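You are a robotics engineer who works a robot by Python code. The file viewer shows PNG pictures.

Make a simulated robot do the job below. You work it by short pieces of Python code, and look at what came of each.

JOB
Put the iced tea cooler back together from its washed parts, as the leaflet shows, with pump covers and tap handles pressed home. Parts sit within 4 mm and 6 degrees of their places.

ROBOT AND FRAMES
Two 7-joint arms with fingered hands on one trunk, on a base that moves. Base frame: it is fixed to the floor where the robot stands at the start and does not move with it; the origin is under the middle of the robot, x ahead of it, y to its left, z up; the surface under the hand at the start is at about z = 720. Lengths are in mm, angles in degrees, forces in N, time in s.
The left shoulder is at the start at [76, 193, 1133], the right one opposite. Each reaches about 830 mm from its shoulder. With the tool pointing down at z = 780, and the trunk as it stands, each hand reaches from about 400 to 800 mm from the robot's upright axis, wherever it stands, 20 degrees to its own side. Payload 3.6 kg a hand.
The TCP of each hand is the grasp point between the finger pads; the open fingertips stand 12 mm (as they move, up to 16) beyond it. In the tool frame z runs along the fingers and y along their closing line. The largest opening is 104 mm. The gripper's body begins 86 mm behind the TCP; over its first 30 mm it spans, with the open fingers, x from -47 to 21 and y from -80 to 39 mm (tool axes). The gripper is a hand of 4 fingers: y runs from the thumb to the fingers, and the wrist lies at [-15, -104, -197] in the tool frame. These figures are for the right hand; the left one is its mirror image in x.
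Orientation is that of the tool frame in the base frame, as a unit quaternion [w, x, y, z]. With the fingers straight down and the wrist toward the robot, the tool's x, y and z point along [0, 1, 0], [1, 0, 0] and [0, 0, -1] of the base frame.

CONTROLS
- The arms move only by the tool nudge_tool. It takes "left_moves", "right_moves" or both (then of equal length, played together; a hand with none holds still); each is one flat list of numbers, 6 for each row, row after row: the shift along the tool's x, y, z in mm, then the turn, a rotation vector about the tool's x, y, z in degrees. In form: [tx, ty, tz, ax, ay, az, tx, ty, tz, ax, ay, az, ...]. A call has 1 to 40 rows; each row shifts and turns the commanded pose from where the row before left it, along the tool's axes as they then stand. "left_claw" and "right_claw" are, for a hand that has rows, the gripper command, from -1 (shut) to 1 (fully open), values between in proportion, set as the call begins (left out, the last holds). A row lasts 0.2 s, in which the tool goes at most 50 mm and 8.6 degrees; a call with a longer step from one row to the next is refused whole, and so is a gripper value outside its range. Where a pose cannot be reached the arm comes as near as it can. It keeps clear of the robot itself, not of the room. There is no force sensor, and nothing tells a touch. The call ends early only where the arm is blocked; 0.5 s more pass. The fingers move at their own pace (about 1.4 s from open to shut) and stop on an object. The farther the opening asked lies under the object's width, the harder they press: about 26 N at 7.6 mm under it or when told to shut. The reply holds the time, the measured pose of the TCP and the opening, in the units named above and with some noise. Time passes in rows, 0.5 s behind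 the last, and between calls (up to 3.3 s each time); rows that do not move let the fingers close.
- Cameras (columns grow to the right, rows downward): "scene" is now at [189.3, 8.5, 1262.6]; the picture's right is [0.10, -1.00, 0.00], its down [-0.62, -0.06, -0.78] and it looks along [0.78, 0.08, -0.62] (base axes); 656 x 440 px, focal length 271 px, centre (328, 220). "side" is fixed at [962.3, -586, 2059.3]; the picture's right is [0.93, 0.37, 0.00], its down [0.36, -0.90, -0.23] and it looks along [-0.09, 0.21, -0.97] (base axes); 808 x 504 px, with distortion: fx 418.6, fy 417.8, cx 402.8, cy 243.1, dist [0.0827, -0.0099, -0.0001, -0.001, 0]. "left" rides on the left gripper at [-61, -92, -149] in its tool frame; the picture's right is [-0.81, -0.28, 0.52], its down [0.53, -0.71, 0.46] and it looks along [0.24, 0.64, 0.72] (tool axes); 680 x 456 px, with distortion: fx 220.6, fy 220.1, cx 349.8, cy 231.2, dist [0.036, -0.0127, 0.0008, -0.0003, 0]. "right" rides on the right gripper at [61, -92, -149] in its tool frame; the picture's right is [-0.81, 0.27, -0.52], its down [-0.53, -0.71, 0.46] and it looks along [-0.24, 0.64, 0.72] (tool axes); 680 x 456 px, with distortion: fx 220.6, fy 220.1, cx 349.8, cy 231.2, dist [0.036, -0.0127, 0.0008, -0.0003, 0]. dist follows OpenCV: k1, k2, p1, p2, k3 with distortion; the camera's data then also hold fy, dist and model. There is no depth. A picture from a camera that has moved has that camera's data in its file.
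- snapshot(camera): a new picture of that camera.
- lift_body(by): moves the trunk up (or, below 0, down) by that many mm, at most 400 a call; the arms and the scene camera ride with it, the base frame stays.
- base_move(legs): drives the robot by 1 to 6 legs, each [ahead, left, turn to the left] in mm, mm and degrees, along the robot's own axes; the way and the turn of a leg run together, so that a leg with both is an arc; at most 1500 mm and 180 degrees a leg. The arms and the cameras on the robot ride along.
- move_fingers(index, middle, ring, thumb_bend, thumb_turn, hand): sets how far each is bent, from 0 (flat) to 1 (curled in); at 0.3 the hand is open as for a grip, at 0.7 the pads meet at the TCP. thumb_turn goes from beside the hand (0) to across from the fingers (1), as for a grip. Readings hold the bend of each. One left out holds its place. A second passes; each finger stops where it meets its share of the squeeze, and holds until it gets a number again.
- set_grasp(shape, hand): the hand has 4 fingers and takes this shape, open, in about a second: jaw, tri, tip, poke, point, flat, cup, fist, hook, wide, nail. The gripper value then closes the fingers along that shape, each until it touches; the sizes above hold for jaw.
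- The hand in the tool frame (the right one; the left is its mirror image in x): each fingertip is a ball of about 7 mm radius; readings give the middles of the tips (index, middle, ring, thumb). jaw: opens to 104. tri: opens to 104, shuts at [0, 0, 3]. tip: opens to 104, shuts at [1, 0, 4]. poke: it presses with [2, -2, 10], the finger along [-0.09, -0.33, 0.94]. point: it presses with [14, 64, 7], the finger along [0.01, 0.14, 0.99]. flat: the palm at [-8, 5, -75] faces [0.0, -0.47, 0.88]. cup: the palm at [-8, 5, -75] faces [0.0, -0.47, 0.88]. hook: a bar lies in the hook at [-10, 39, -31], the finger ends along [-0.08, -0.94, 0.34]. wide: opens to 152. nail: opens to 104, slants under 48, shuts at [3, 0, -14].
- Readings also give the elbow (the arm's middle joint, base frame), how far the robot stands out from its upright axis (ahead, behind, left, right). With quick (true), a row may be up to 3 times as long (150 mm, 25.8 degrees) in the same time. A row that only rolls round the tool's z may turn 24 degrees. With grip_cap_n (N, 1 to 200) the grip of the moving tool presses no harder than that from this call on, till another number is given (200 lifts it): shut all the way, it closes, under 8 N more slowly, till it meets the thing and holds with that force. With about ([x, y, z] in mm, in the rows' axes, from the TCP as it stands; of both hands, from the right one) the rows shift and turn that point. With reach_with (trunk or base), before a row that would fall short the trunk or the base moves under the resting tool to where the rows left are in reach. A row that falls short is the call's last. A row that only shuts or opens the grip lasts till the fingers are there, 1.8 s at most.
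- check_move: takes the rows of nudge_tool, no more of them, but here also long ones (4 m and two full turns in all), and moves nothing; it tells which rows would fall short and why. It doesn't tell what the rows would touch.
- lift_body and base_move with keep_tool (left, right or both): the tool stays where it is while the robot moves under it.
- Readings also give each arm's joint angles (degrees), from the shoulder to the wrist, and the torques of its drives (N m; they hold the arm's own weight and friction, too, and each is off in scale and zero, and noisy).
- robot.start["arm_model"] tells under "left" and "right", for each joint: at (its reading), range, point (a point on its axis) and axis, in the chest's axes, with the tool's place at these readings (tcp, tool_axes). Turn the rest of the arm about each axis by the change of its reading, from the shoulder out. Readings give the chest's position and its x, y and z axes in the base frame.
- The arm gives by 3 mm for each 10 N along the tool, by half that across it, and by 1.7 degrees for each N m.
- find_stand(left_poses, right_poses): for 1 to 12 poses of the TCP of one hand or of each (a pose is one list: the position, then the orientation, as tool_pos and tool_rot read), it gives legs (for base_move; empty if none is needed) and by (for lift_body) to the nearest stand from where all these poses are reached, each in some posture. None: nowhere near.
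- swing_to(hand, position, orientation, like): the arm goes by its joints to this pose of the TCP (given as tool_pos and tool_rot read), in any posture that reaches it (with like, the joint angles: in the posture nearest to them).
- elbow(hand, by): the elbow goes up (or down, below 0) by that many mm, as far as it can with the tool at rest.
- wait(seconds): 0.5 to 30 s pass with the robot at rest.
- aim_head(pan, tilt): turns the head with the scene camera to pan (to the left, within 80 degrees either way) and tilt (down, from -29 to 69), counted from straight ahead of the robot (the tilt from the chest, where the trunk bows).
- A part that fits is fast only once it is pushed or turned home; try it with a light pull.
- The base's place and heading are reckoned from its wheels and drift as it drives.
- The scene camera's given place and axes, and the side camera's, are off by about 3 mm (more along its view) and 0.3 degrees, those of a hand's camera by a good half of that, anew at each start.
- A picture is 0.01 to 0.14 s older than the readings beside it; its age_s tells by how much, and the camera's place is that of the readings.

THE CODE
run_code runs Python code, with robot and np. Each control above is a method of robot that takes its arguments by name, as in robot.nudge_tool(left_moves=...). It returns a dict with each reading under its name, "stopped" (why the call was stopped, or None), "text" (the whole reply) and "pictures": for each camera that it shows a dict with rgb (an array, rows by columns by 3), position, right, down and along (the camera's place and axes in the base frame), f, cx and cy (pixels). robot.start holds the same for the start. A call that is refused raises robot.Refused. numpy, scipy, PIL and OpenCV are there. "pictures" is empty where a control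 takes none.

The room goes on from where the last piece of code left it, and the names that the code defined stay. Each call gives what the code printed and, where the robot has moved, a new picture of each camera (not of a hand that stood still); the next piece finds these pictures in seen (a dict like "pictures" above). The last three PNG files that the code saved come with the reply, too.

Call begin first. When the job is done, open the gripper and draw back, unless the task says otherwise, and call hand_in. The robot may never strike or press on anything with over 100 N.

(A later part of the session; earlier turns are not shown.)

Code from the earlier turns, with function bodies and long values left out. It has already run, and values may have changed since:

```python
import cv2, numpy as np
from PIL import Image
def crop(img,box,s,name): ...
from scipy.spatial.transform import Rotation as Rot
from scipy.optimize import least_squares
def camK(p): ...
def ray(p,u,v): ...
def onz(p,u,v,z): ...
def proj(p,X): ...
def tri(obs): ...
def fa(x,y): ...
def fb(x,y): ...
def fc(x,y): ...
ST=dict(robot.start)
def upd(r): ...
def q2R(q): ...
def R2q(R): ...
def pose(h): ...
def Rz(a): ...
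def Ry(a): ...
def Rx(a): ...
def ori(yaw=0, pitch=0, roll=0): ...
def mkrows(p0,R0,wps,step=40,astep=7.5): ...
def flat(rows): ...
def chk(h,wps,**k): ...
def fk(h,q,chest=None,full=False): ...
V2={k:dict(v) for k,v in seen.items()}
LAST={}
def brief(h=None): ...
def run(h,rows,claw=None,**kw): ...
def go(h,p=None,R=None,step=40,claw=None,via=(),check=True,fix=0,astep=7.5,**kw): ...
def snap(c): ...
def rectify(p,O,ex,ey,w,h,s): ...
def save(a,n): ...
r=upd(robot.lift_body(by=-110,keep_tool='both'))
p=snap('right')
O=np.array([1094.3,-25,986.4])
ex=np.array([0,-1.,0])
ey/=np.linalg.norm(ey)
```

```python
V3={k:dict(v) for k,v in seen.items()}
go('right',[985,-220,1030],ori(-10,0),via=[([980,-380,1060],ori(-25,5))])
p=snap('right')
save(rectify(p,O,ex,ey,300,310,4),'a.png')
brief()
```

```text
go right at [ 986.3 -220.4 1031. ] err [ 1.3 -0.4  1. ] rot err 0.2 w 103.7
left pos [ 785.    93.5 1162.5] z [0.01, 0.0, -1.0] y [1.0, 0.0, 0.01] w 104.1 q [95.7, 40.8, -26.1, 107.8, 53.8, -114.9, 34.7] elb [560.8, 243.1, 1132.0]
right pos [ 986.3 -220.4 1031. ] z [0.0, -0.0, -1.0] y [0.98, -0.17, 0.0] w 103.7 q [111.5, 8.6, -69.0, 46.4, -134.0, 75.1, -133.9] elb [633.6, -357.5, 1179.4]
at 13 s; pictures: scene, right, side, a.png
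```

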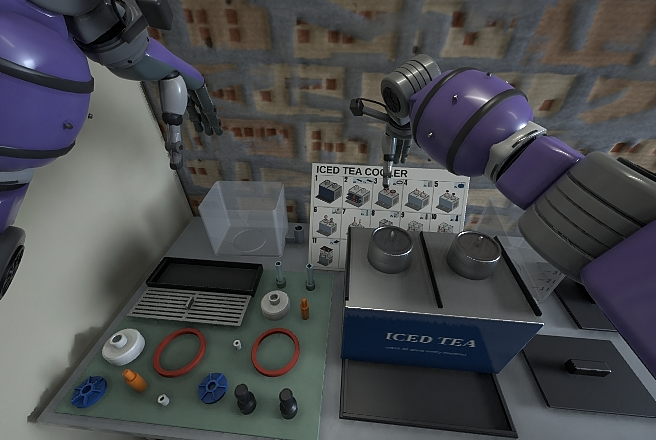

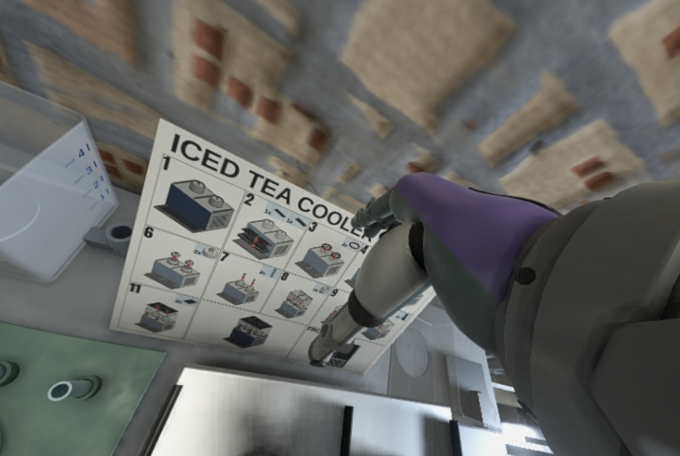

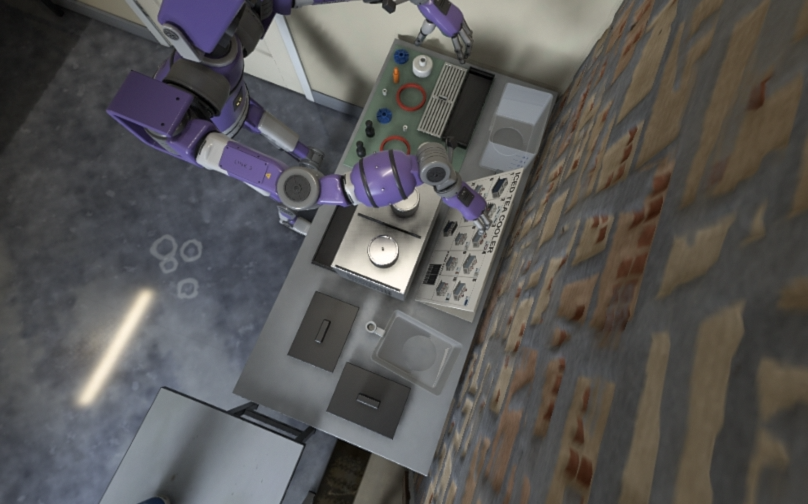

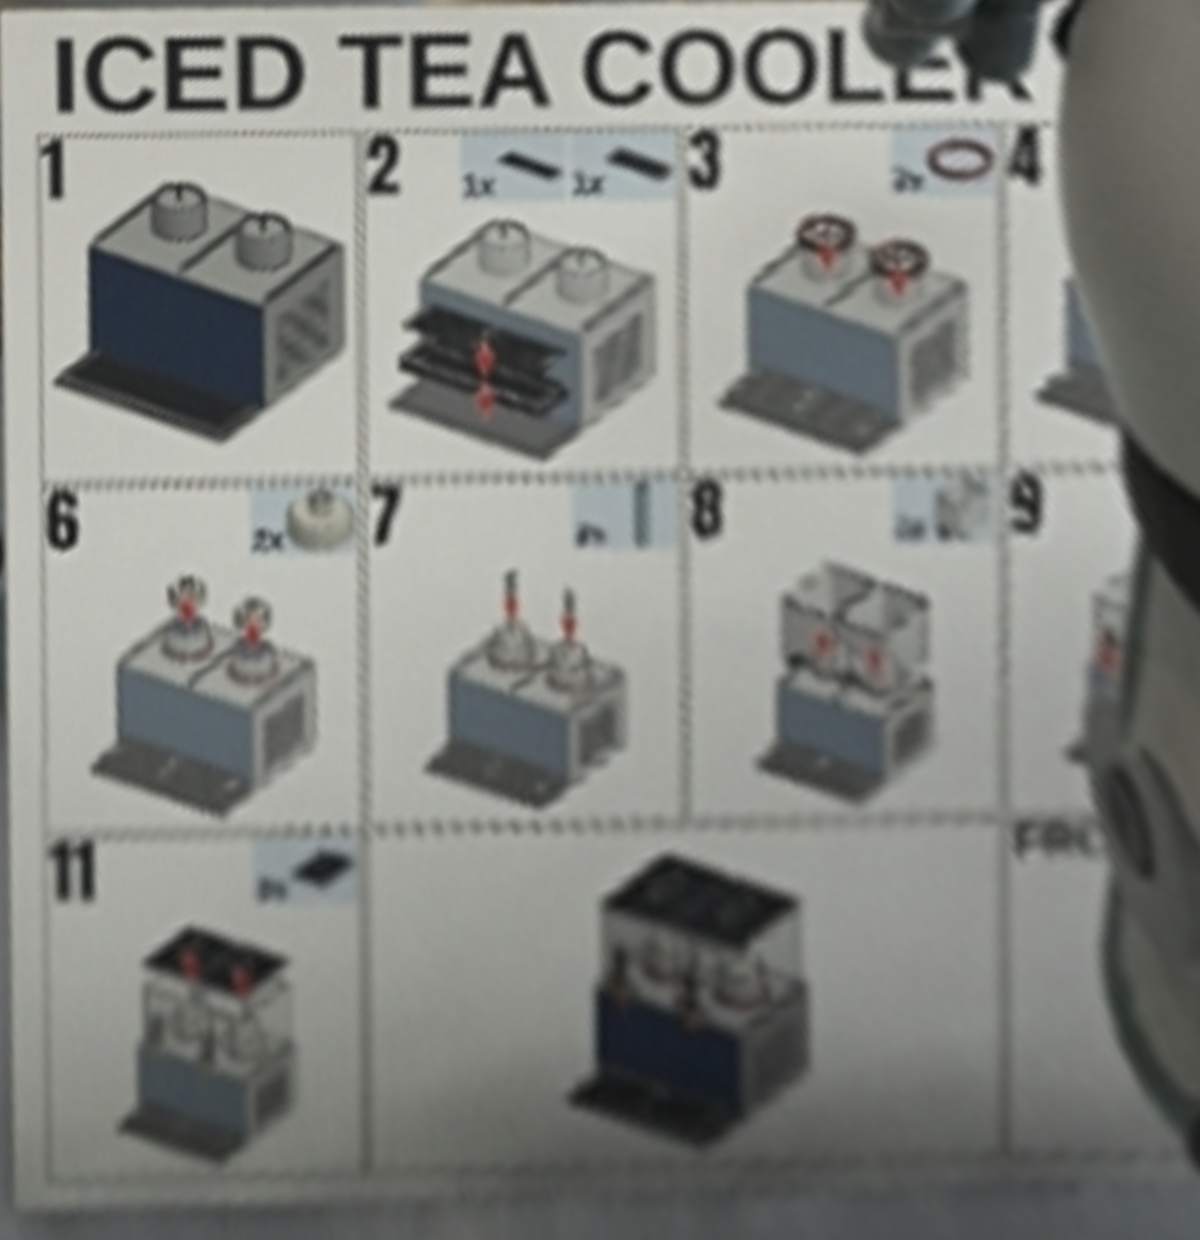

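```python
def look(p,X,size=150,n=600,h=None,up=None,gain=1.0):
    K,d,R,c=camK(p); X=np.array(X,float)
    a=X-c; D=np.linalg.norm(a); a/=D
    upv=np.array([0,0,1.]) if up is None else np.array(up,float)
    if up is None and abs(a[2])>0.97: upv=np.array([1.,0,0])
    rt=np.cross(a,upv); rt/=np.linalg.norm(rt); dn=np.cross(a,rt)
    f=n*D/size; h=h or n
    u,v=np.meshgrid(np.arange(n),np.arange(h))
    rays=a+((u-n/2)/f)[...,None]*rt+((v-h/2)/f)[...,None]*dn
    uv=proj(p,(c+rays*100).reshape(-1,3)).reshape(h,n,2).astype(np.float32)
    z=rays@R[2]; bad=(z/np.linalg.norm(rays,axis=2))<0.42
    uv[bad]=-10
    img=cv2.remap(p['rgb'],uv[...,0],uv[...,1],cv2.INTER_CUBIC)
    if gain!=1: img=(255*(img/255.)**(1/gain)).astype(np.uint8)
    return dict(rgb=img,position=c,right=rt,down=dn,along=a,f=f,cx=n/2,cy=h/2)
def circ(c,r,n=72,R=None):
    t=np.linspace(0,2*np.pi,n+1); v=np.stack([r*np.cos(t),r*np.sin(t),0*t],1)
    if R is not None: v=v@np.array(R).T
    return np.array(c,float)+v
def draw(v,curves,col=(0,255,0),img=None):
    img=v['rgb'].copy() if img is None else img
    for C in curves:
        uv=proj(v,C)
        if len(uv)==1: cv2.drawMarker(img,tuple(int(round(x)) for x in uv[0]),col,cv2.MARKER_CROSS,10,1)
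        else: cv2.polylines(img,[np.round(np.clip(uv,-1e5,1e5)*16).astype(np.int32)],False,col,1,cv2.LINE_AA,4)
    return img
def tile(imgs,cols,name):
    imgs=[i['rgb'] if isinstance(i,dict) else i for i in imgs]
    while len(imgs)%cols: imgs.append(np.zeros_like(imgs[0]))
    save(np.vstack([np.hstack(imgs[i:i+cols]) for i in range(0,len(imgs),cols)]),name)
def shot(c):
    p=dict(snap(c)); p['cam']=c
    return p
V4={k:dict(v) for k,v in seen.items()}
CV=[]
for pos,R in [([860,-330,1050],ori(-10,0)),([760,-300,1030],ori(0,0)),([760,-460,1030],ori(0,0)),([860,-470,1040],ori(-20,0))]:
    go('right',pos,R); CV.append(shot('right'))
tile([look(p,[823,y,970],170,400) for y in(-223,-383) for p in CV],4,'a.png')
tile([p for p in CV],2,'b.png')
```

```text
go right at [ 861.  -330.9 1047.3] err [ 1.  -0.9 -2.7] rot err 0.4 w 103.7
go right at [ 761.2 -300.7 1030.6] err [ 1.2 -0.7  0.6] rot err 0.4 w 103.8
go right at [ 757.3 -460.  1030.5] err [-2.7  0.   0.5] rot err 0.5 w 103.8
go right at [ 860.1 -468.8 1038.6] err [ 0.1  1.2 -1.4] rot err 0.3 w 103.8
at 18 s; pictures: scene, right, side, a.png, b.png
```

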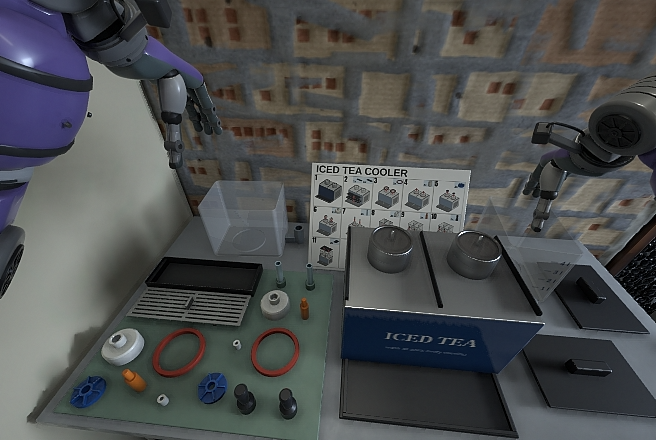

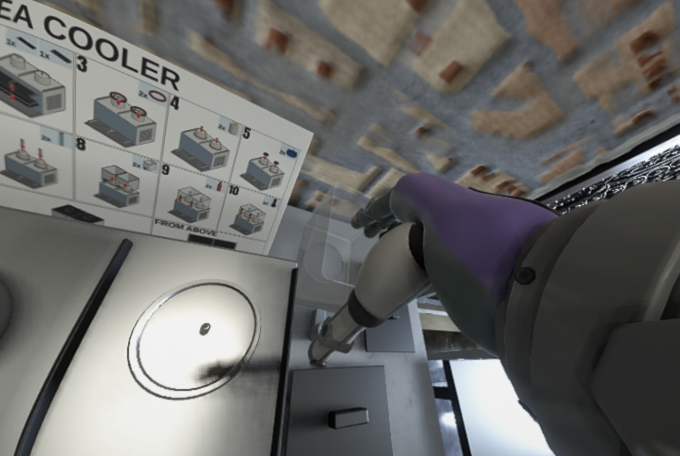

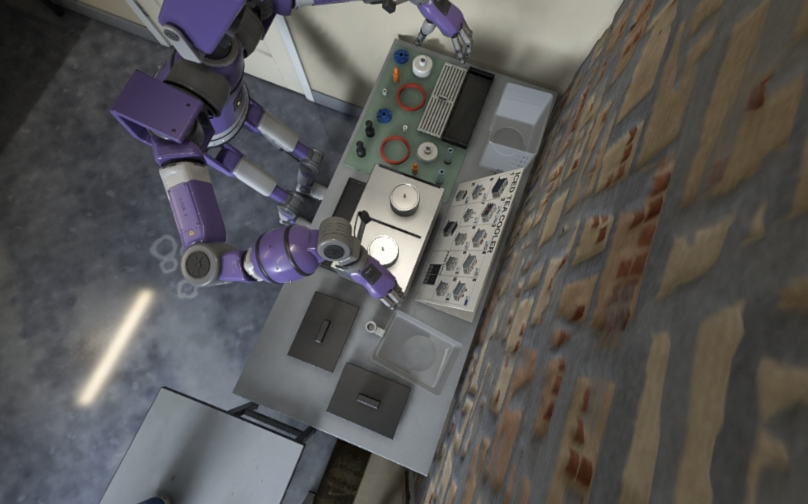

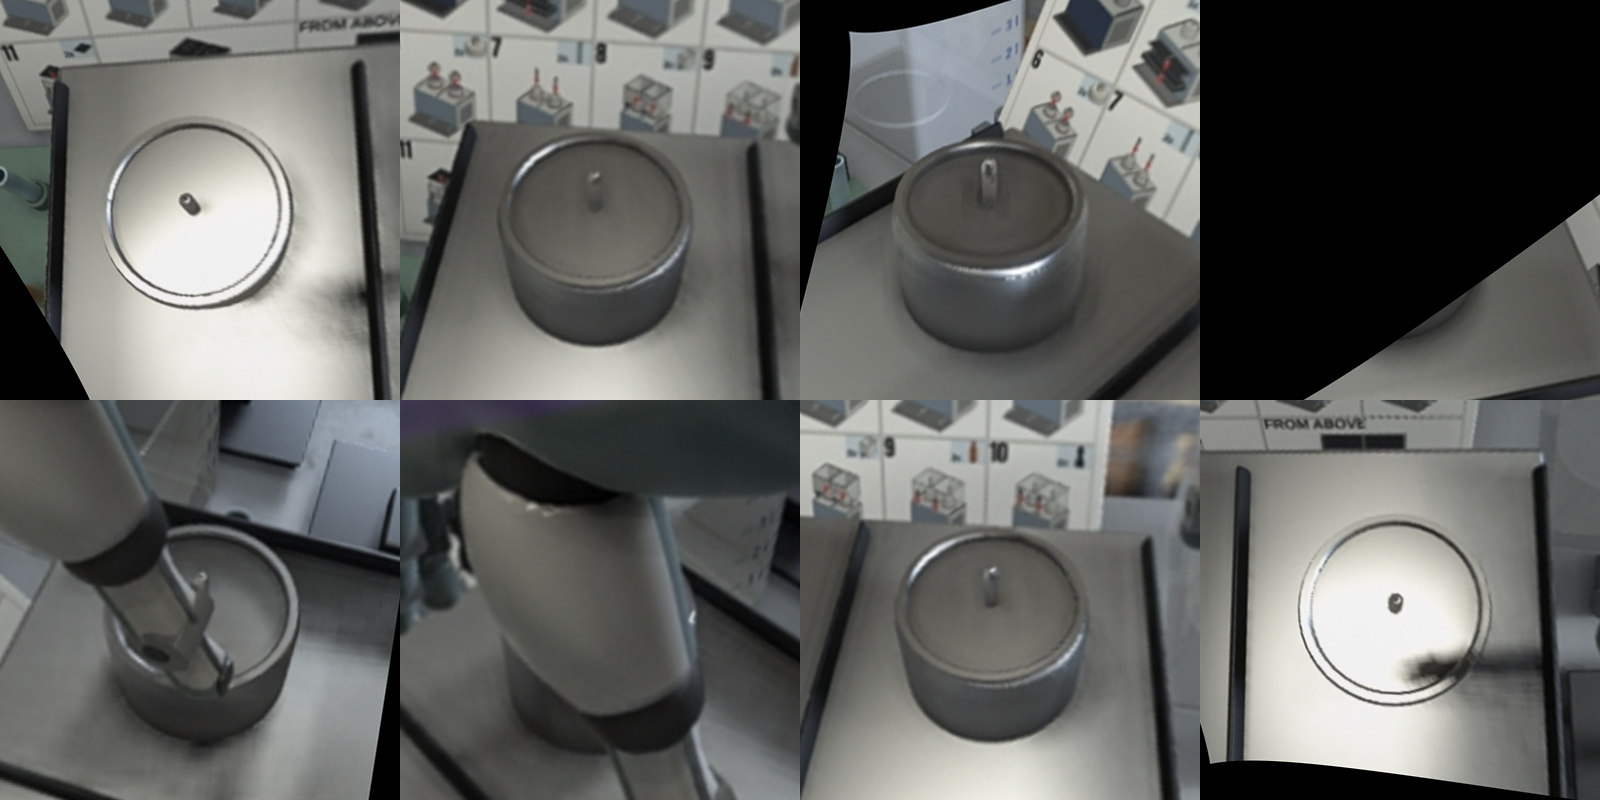

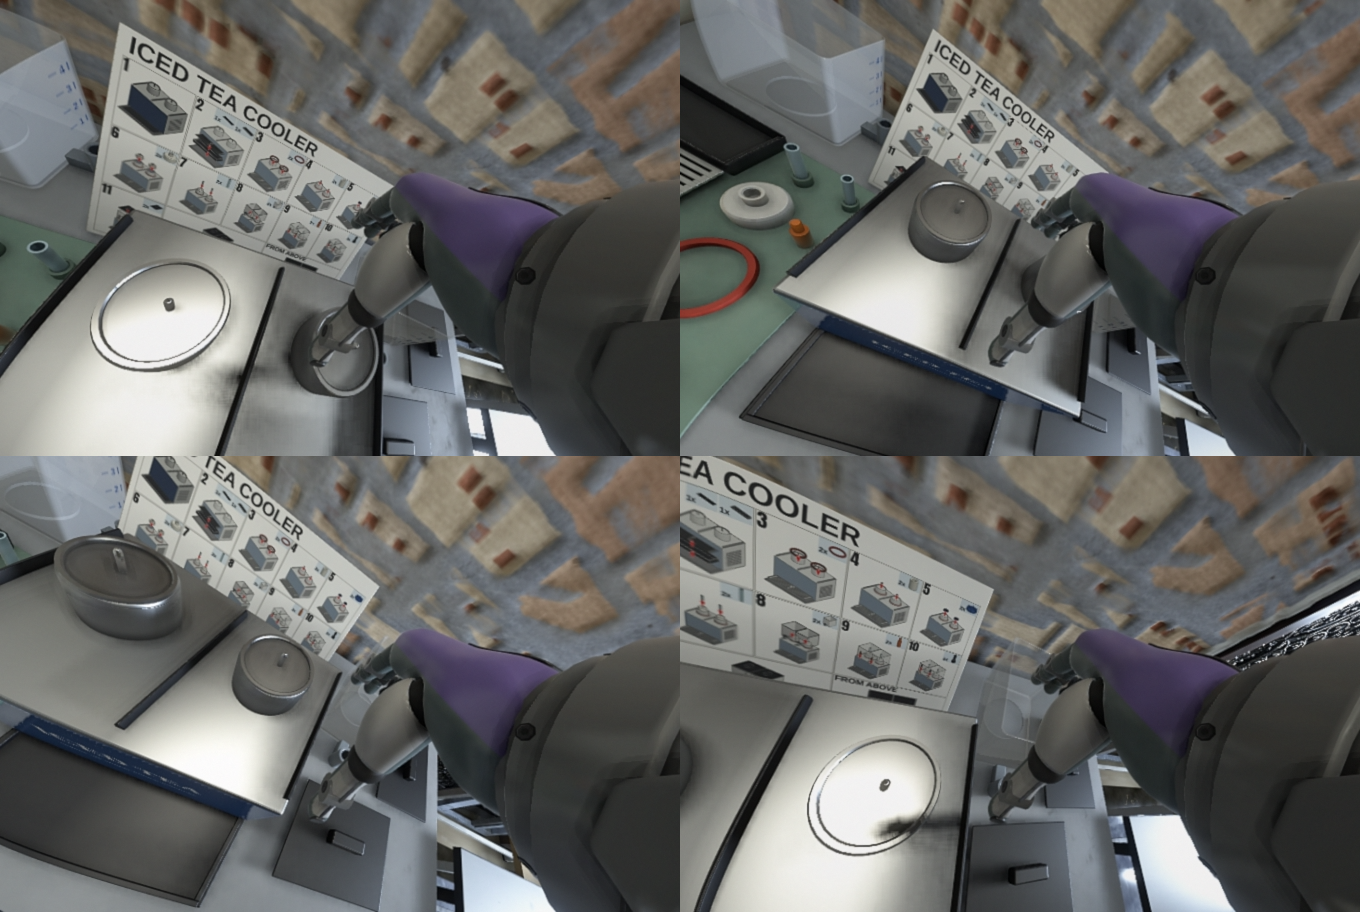

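```python
go('right',[720,-480,1080],ori(0,0))
LV=[]
for pos,R in [([800,130,980],ori(0,0)),([860,180,950],ori(10,0)),([720,160,900],ori(0,0)),([620,130,880],ori(0,0)),([640,260,880],ori(25,0))]:
    go('left',pos,R); LV.append(shot('left')); brief('left')
tile([p for p in LV[:4]],2,'b.png')
```

```text
go right at [ 719.9 -478.8 1081.4] err [-0.1  1.2  1.4] rot err 0.5 w 103.8
go left at [797.2 128.5 979.8] err [-2.8 -1.5 -0.2] rot err 0.4 w 104.1
left pos [797.2 128.5 979.8] z [-0.01, 0.0, -1.0] y [1.0, -0.0, -0.01] w 104.1 q [69.6, 54.6, -31.8, 111.5, 48.9, -84.5, 35.7] elb [470.4, 290.6, 1067.7]
go left at [861.9 181.5 951.1] err [1.9 1.5 1.1] rot err 0.5 w 104.1
left pos [861.9 181.5 951.1] z [-0.0, -0.01, -1.0] y [0.99, 0.17, -0.0] w 104.1 q [73.4, 48.7, -33.6, 92.2, 42.4, -79.2, 32.9] elb [493.8, 269.4, 1062.8]
go left at [721.2 157.8 898.8] err [ 1.2 -2.2 -1.2] rot err 0.7 w 104.1
left pos [721.2 157.8 898.8] z [-0.0, 0.0, -1.0] y [1.0, 0.01, 0.0] w 104.1 q [42.6, 70.6, -25.6, 123.8, 44.6, -66.2, 45.2] elb [375.4, 332.5, 1085.3]
go left at [618.2 131.4 881.4] err [-1.8  1.4  1.4] rot err 0.5 w 104.1
left pos [618.2 131.4 881.4] z [0.01, 0.01, -1.0] y [1.0, -0.0, 0.01] w 104.1 q [19.6, 90.5, -24.4, 143.4, 26.6, -56.0, 74.5] elb [345.5, 356.1, 1180.5]
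go left at [642.1 260.3 876.6] err [ 2.1  0.3 -3.4] rot err 0.6 w 104.1
left pos [642.1 260.3 876.6] z [-0.0, -0.01, -1.0] y [0.91, 0.42, -0.01] w 104.1 q [23.3, 104.0, -32.9, 128.9, 30.3, -46.2, 95.8] elb [348.4, 352.2, 1248.9]
at 26 s; pictures: scene, right, left, side, b.png
```

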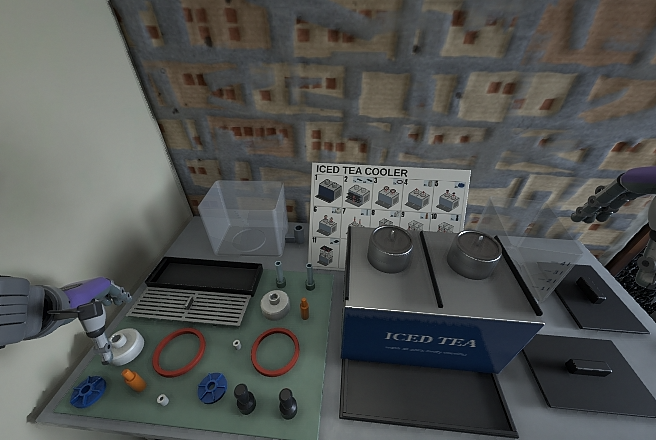

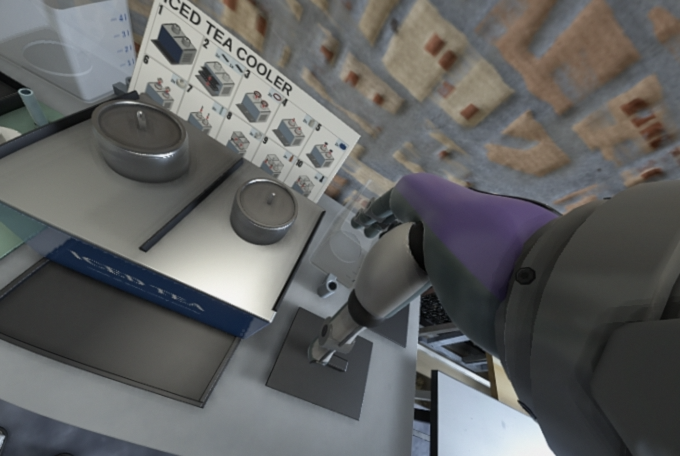

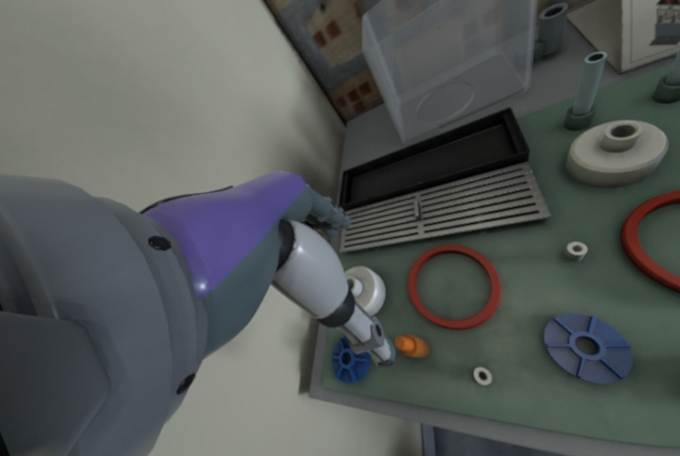

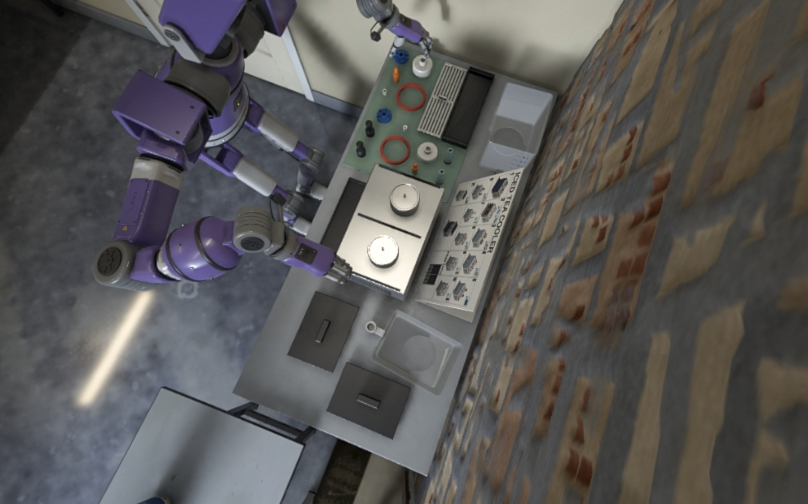

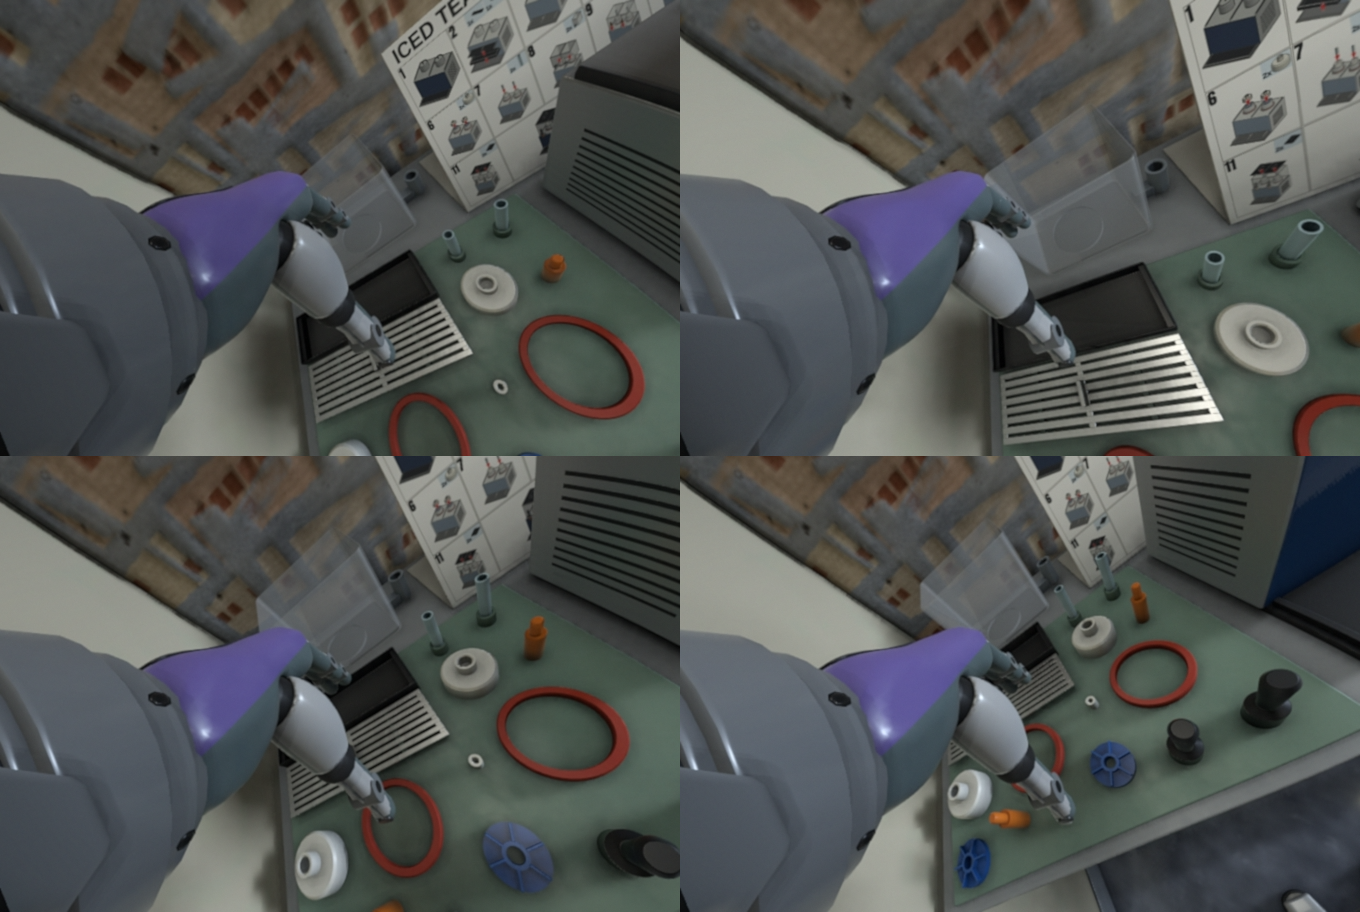

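```python
for pos,R in [([760,160,930],ori(10,20)),([820,100,950],ori(0,30)),([830,60,980],ori(-20,10,-20)),([850,60,1020],ori(-20,10,20)),([830,-60,1060],ori(-30,0,0)),([800,-150,1060],ori(-30,10,0))]:
    try:
        go('left',pos,R); LV.append(shot('left')); print(ST['left_elbow'])
    except RuntimeError: pass
go('left',[780,120,1080],ori(0,10))
for pos,R in [([760,-420,1060],ori(0,25)),([800,-400,1080],ori(20,10,20)),([800,-400,1080],ori(0,10,-25)),([780,-350,1060],ori(30,0,0)),([780,-400,1080],ori(0,-15,0)),([720,-480,1080],ori(0,0))]:
    try:
        go('right',pos,R); CV.append(shot('right'))
    except RuntimeError: pass
S5=shot('scene')
```

```text
go left at [760.  157.6 928.6] err [ 0.  -2.4 -1.4] rot err 0.3 w 104.1
[369.3, 328.8, 1067.7]
go left at [819.9 101.4 951.4] err [-0.1  1.4  1.4] rot err 0.4 w 104.1
[409.7, 297.3, 1027.9]
go left at [829.1  59.7 981.3] err [-0.9 -0.3  1.3] rot err 0.3 w 104.1
[472.6, 294.6, 1079.2]
go left at [ 848.7   61.5 1019.9] err [-1.3  1.5 -0.1] rot err 0.3 w 104.1
[523.0, 266.2, 1098.1]
go left at [ 831.9  -62.6 1062. ] err [ 1.9 -2.6  2. ] rot err 0.4 w 104.1
[583.8, 194.4, 1119.3]
go left at [ 800.  -149.  1058.9] err [ 0.   1.  -1.1] rot err 0.3 w 104.1
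[591.8, 165.8, 1092.7]
go left at [ 780.   120.2 1078.3] err [ 0.   0.2 -1.7] rot err 0.4 w 104.1
go right at [ 759.3 -421.2 1059.2] err [-0.7 -1.2 -0.8] rot err 0.4 w 103.8
go right at [ 801.7 -401.2 1080.8] err [ 1.7 -1.2  0.8] rot err 0.3 w 103.8
go right at [ 798.4 -400.3 1079.6] err [-1.6 -0.3 -0.4] rot err 0.1 w 103.8
go right at [ 781.7 -348.4 1060. ] err [1.7 1.6 0. ] rot err 0.3 w 103.8
go right at [ 778.3 -400.2 1077.7] err [-1.7 -0.2 -2.3] rot err 0.4 w 103.8
go right at [ 719.6 -481.6 1081.6] err [-0.4 -1.6  1.6] rot err 0.6 w 103.8
at 46 s; pictures: scene, left, side
```

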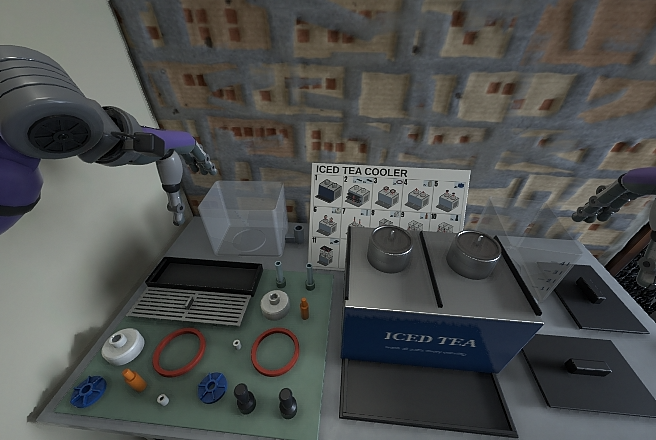

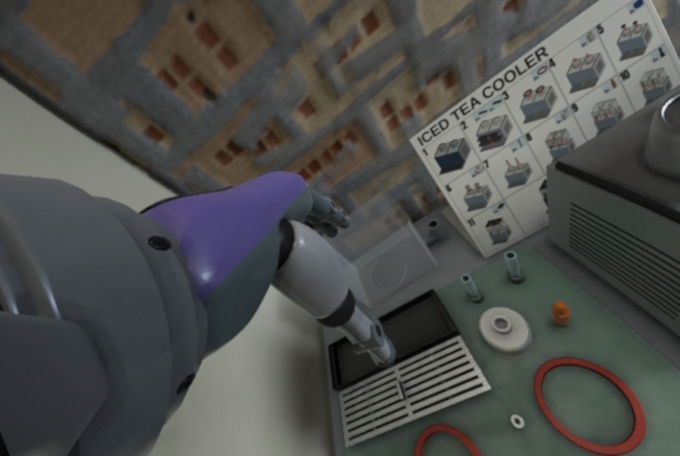

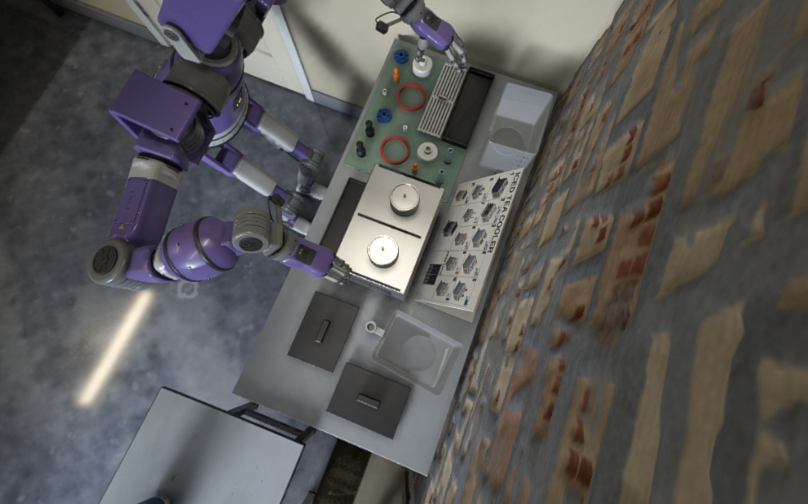

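```python
def handmask(cam,shape):
    m=np.full(shape[:2],255,np.uint8)
    poly=np.array([[340,205],[395,165],[480,178],[560,200],[600,178],[680,172],[680,456],[530,456],[490,360],[450,330],[425,295],[375,335],[345,365],[310,372],[300,345],[345,290],[365,245],[345,240]])
    if cam=='right': cv2.fillPoly(m,[poly],0)
    if cam=='left':
        q=poly.copy(); q[:,0]=700-q[:,0]; q[q[:,0]==20,0]=0; cv2.fillPoly(m,[q],0)
    return m
sift=cv2.SIFT_create(nfeatures=3000,contrastThreshold=0.015)
def feats(p):
    if 'kp' not in p:
        g=cv2.cvtColor(p['rgb'],cv2.COLOR_RGB2GRAY)
        kp,de=sift.detectAndCompute(g,handmask(p['cam'],g.shape))
        K,d,R,c=camK(p)
        uv=np.array([k.pt for k in kp])-0.25
        n=cv2.undistortPointsIter(uv[:,None],K,d,None,None,(3,50,1e-9))[:,0]
        n=np.c_[n,np.ones(len(n))]; n/=np.linalg.norm(n,axis=1)[:,None]
        p['kp']=n; p['de']=np.sqrt(de/ (de.sum(1,keepdims=True)+1e-6)).astype(np.float32); p['uv']=uv
    return p['kp'],p['de']
def rayres(c1,r1,c2,r2):
    n=np.cross(r1,r2); nn=np.linalg.norm(n,axis=1); b=c2-c1
    dist=(n@b if b.ndim==1 else (n*b).sum(1))/nn
    t1=(np.cross(b,r2)*n).sum(1)/nn**2; t2=(np.cross(b,r1)*n).sum(1)/nn**2
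    return dist,t1,t2
bf=cv2.BFMatcher()
def match(p,q,thr=0.02):
    k1,d1=feats(p);k2,d2=feats(q)
    m=[a for a,b in bf.knnMatch(d1,d2,k=2) if a.distance<0.75*b.distance]
    if len(m)<6: return None
    a=k1[[x.queryIdx for x in m]];b=k2[[x.trainIdx for x in m]]
    _,_,R1,c1=camK(p);_,_,R2,c2=camK(q)
    d,t1,t2=rayres(c1,a@R1,c2,b@R2)
    ok=(t1>100)&(t2>100)&(t1<1800)&(t2<1800)&(np.abs(d)<thr*np.hypot(t1,t2))
    if ok.sum()<6: return None
    return a[ok],b[ok],np.hypot(t1,t2)[ok]
ims=LV+CV+[dict(V2['left'],cam='left'),dict(V2['right'],cam='right'),dict(V3['right'],cam='right'),dict(V4['right'],cam='right'),S5,dict(V2['scene'],cam='scene')]
PAIRS=[]
for i in range(len(ims)):
    for j in range(i):
        if np.linalg.norm(ims[i]['position']-ims[j]['position'])<30: continue
        m=match(ims[i],ims[j])
        if m: PAIRS.append((i,j)+m)
print(len(ims),len(PAIRS),sum(len(x[2]) for x in PAIRS))
I=np.concatenate([[x[0]]*len(x[2]) for x in PAIRS]);J=np.concatenate([[x[1]]*len(x[2]) for x in PAIRS])
A=np.vstack([x[2] for x in PAIRS]);B=np.vstack([x[3] for x in PAIRS]);T=np.concatenate([x[4] for x in PAIRS])
cams=['left','right','scene']; ci=np.array([cams.index(p['cam']) for p in ims])
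Rs=np.array([camK(p)[2].T for p in ims]);cs=np.array([p['position'] for p in ims])
def poses(x):
    m=x[:18].reshape(3,6)[ci]; e=x[18:].reshape(-1,6) if len(x)>18 else np.zeros((len(ims),6))
    t=m+e
    return Rs@Rot.from_rotvec(np.radians(t[:,3:])).as_matrix(), cs+np.einsum('nij,nj->ni',Rs,t[:,:3])
def res(x):
    R,c=poses(x)
    d,_,_=rayres(c[I],np.einsum('nij,nj->ni',R[I],A),c[J],np.einsum('nij,nj->ni',R[J],B))
    r=d/T*220/0.4
    r=np.sign(r)*np.sqrt(2*np.log1p(r*r/2))*0.4
    pr=[x[:18]/np.tile([2,2,2,.2,.2,.2],3)]
    if len(x)>18: pr.append(x[18:]/np.tile([.3,.3,.3,.06,.06,.06],len(ims)))
    return np.concatenate([r]+pr)
def rms(x):
    R,c=poses(x)
    d,_,_=rayres(c[I],np.einsum('nij,nj->ni',R[I],A),c[J],np.einsum('nij,nj->ni',R[J],B)); return np.median(np.abs(d/T*220))
np.set_printoptions(precision=2)
s=least_squares(res,np.zeros(18)); print(rms(np.zeros(18)),rms(s.x)); print(s.x.reshape(3,6))
s2=least_squares(res,np.r_[s.x,np.zeros(6*len(ims))],max_nfev=12); print(rms(s2.x)); print(s2.x[:18].reshape(3,6)); print(s2.x[18:].reshape(-1,6).std(0))
cov=np.linalg.inv(s2.jac.T@s2.jac); print(np.sqrt(np.diag(cov))[:18].reshape(3,6))
```

```text
27 323 33097
0.3400779613390926 0.240169870766795
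[[-0.34  1.44  0.22  0.08 -0.22 -0.02]
 [ 0.44 -0.02 -1.8  -0.11 -0.07  0.24]
 [-0.04  0.59 -4.78 -0.22  0.07 -0.34]]
0.10740350172965983
[[ 0.04  1.83  0.95  0.14 -0.1   0.08]
 [ 0.08  1.98 -0.05 -0.01 -0.08  0.24]
 [ 0.77  2.23 -2.59 -0.19  0.08 -0.28]]
[0.17 0.21 0.24 0.06 0.04 0.04]
[[0.47 0.5  0.42 0.05 0.05 0.04]
 [0.41 0.43 0.39 0.04 0.05 0.04]
 [0.97 1.14 0.7  0.09 0.07 0.06]]
at 46 s; pictures: none, as the robot has not moved
```

```python
MOUNT=dict(zip(cams,s2.x[:18].reshape(3,6).copy()))
def corr(p,cam,extra=None):
    p=dict(p); p['cam']=cam
    if cam not in MOUNT or p.get('corr'): return p
    t=MOUNT[cam]+(0 if extra is None else extra)
    _,_,R,c=camK(p)
    U,_,Vt=np.linalg.svd(R); R=U@Vt
    Rn=R.T@Rot.from_rotvec(np.radians(t[3:])).as_matrix()
    p['position']=c+R.T@t[:3]; p['right'],p['down'],p['along']=Rn.T; p['corr']=True
    return p
def shot(c):
    p=corr(snap(c),c)
    if c in('left','right'): p['tool']=pose(c)
    return p
IM=[corr(p,p['cam'],e) for p,e in zip(ims,s2.x[18:].reshape(-1,6))]
LV=IM[:len(LV)];CV=IM[len(LV):len(LV)+len(CV)]; S5=IM[-2]
print(len(LV),len(CV))
est=dict(imp1=(586,339,735),imp2=(616,105,735),cov1=(671,324,750),cov2=(806,27,750),sl1=(584,185,735),sl2=(701,86,735),v1=(604,244,765),v2=(792,-50,765),h1=(596,27,765),h2=(597,-52,765),t1=(878,31,770),t2=(879,-47,770))
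tile([look(LV[3],est[k],110,400) for k in est],4,'a.png')
tile([look(LV[2],est[k],110,400) for k in est],4,'b.png')
tile([look(S5,est[k],110,400) for k in est],4,'c.png')
```

```text
11 10
at 46 s; pictures: a.png, b.png, c.png
```

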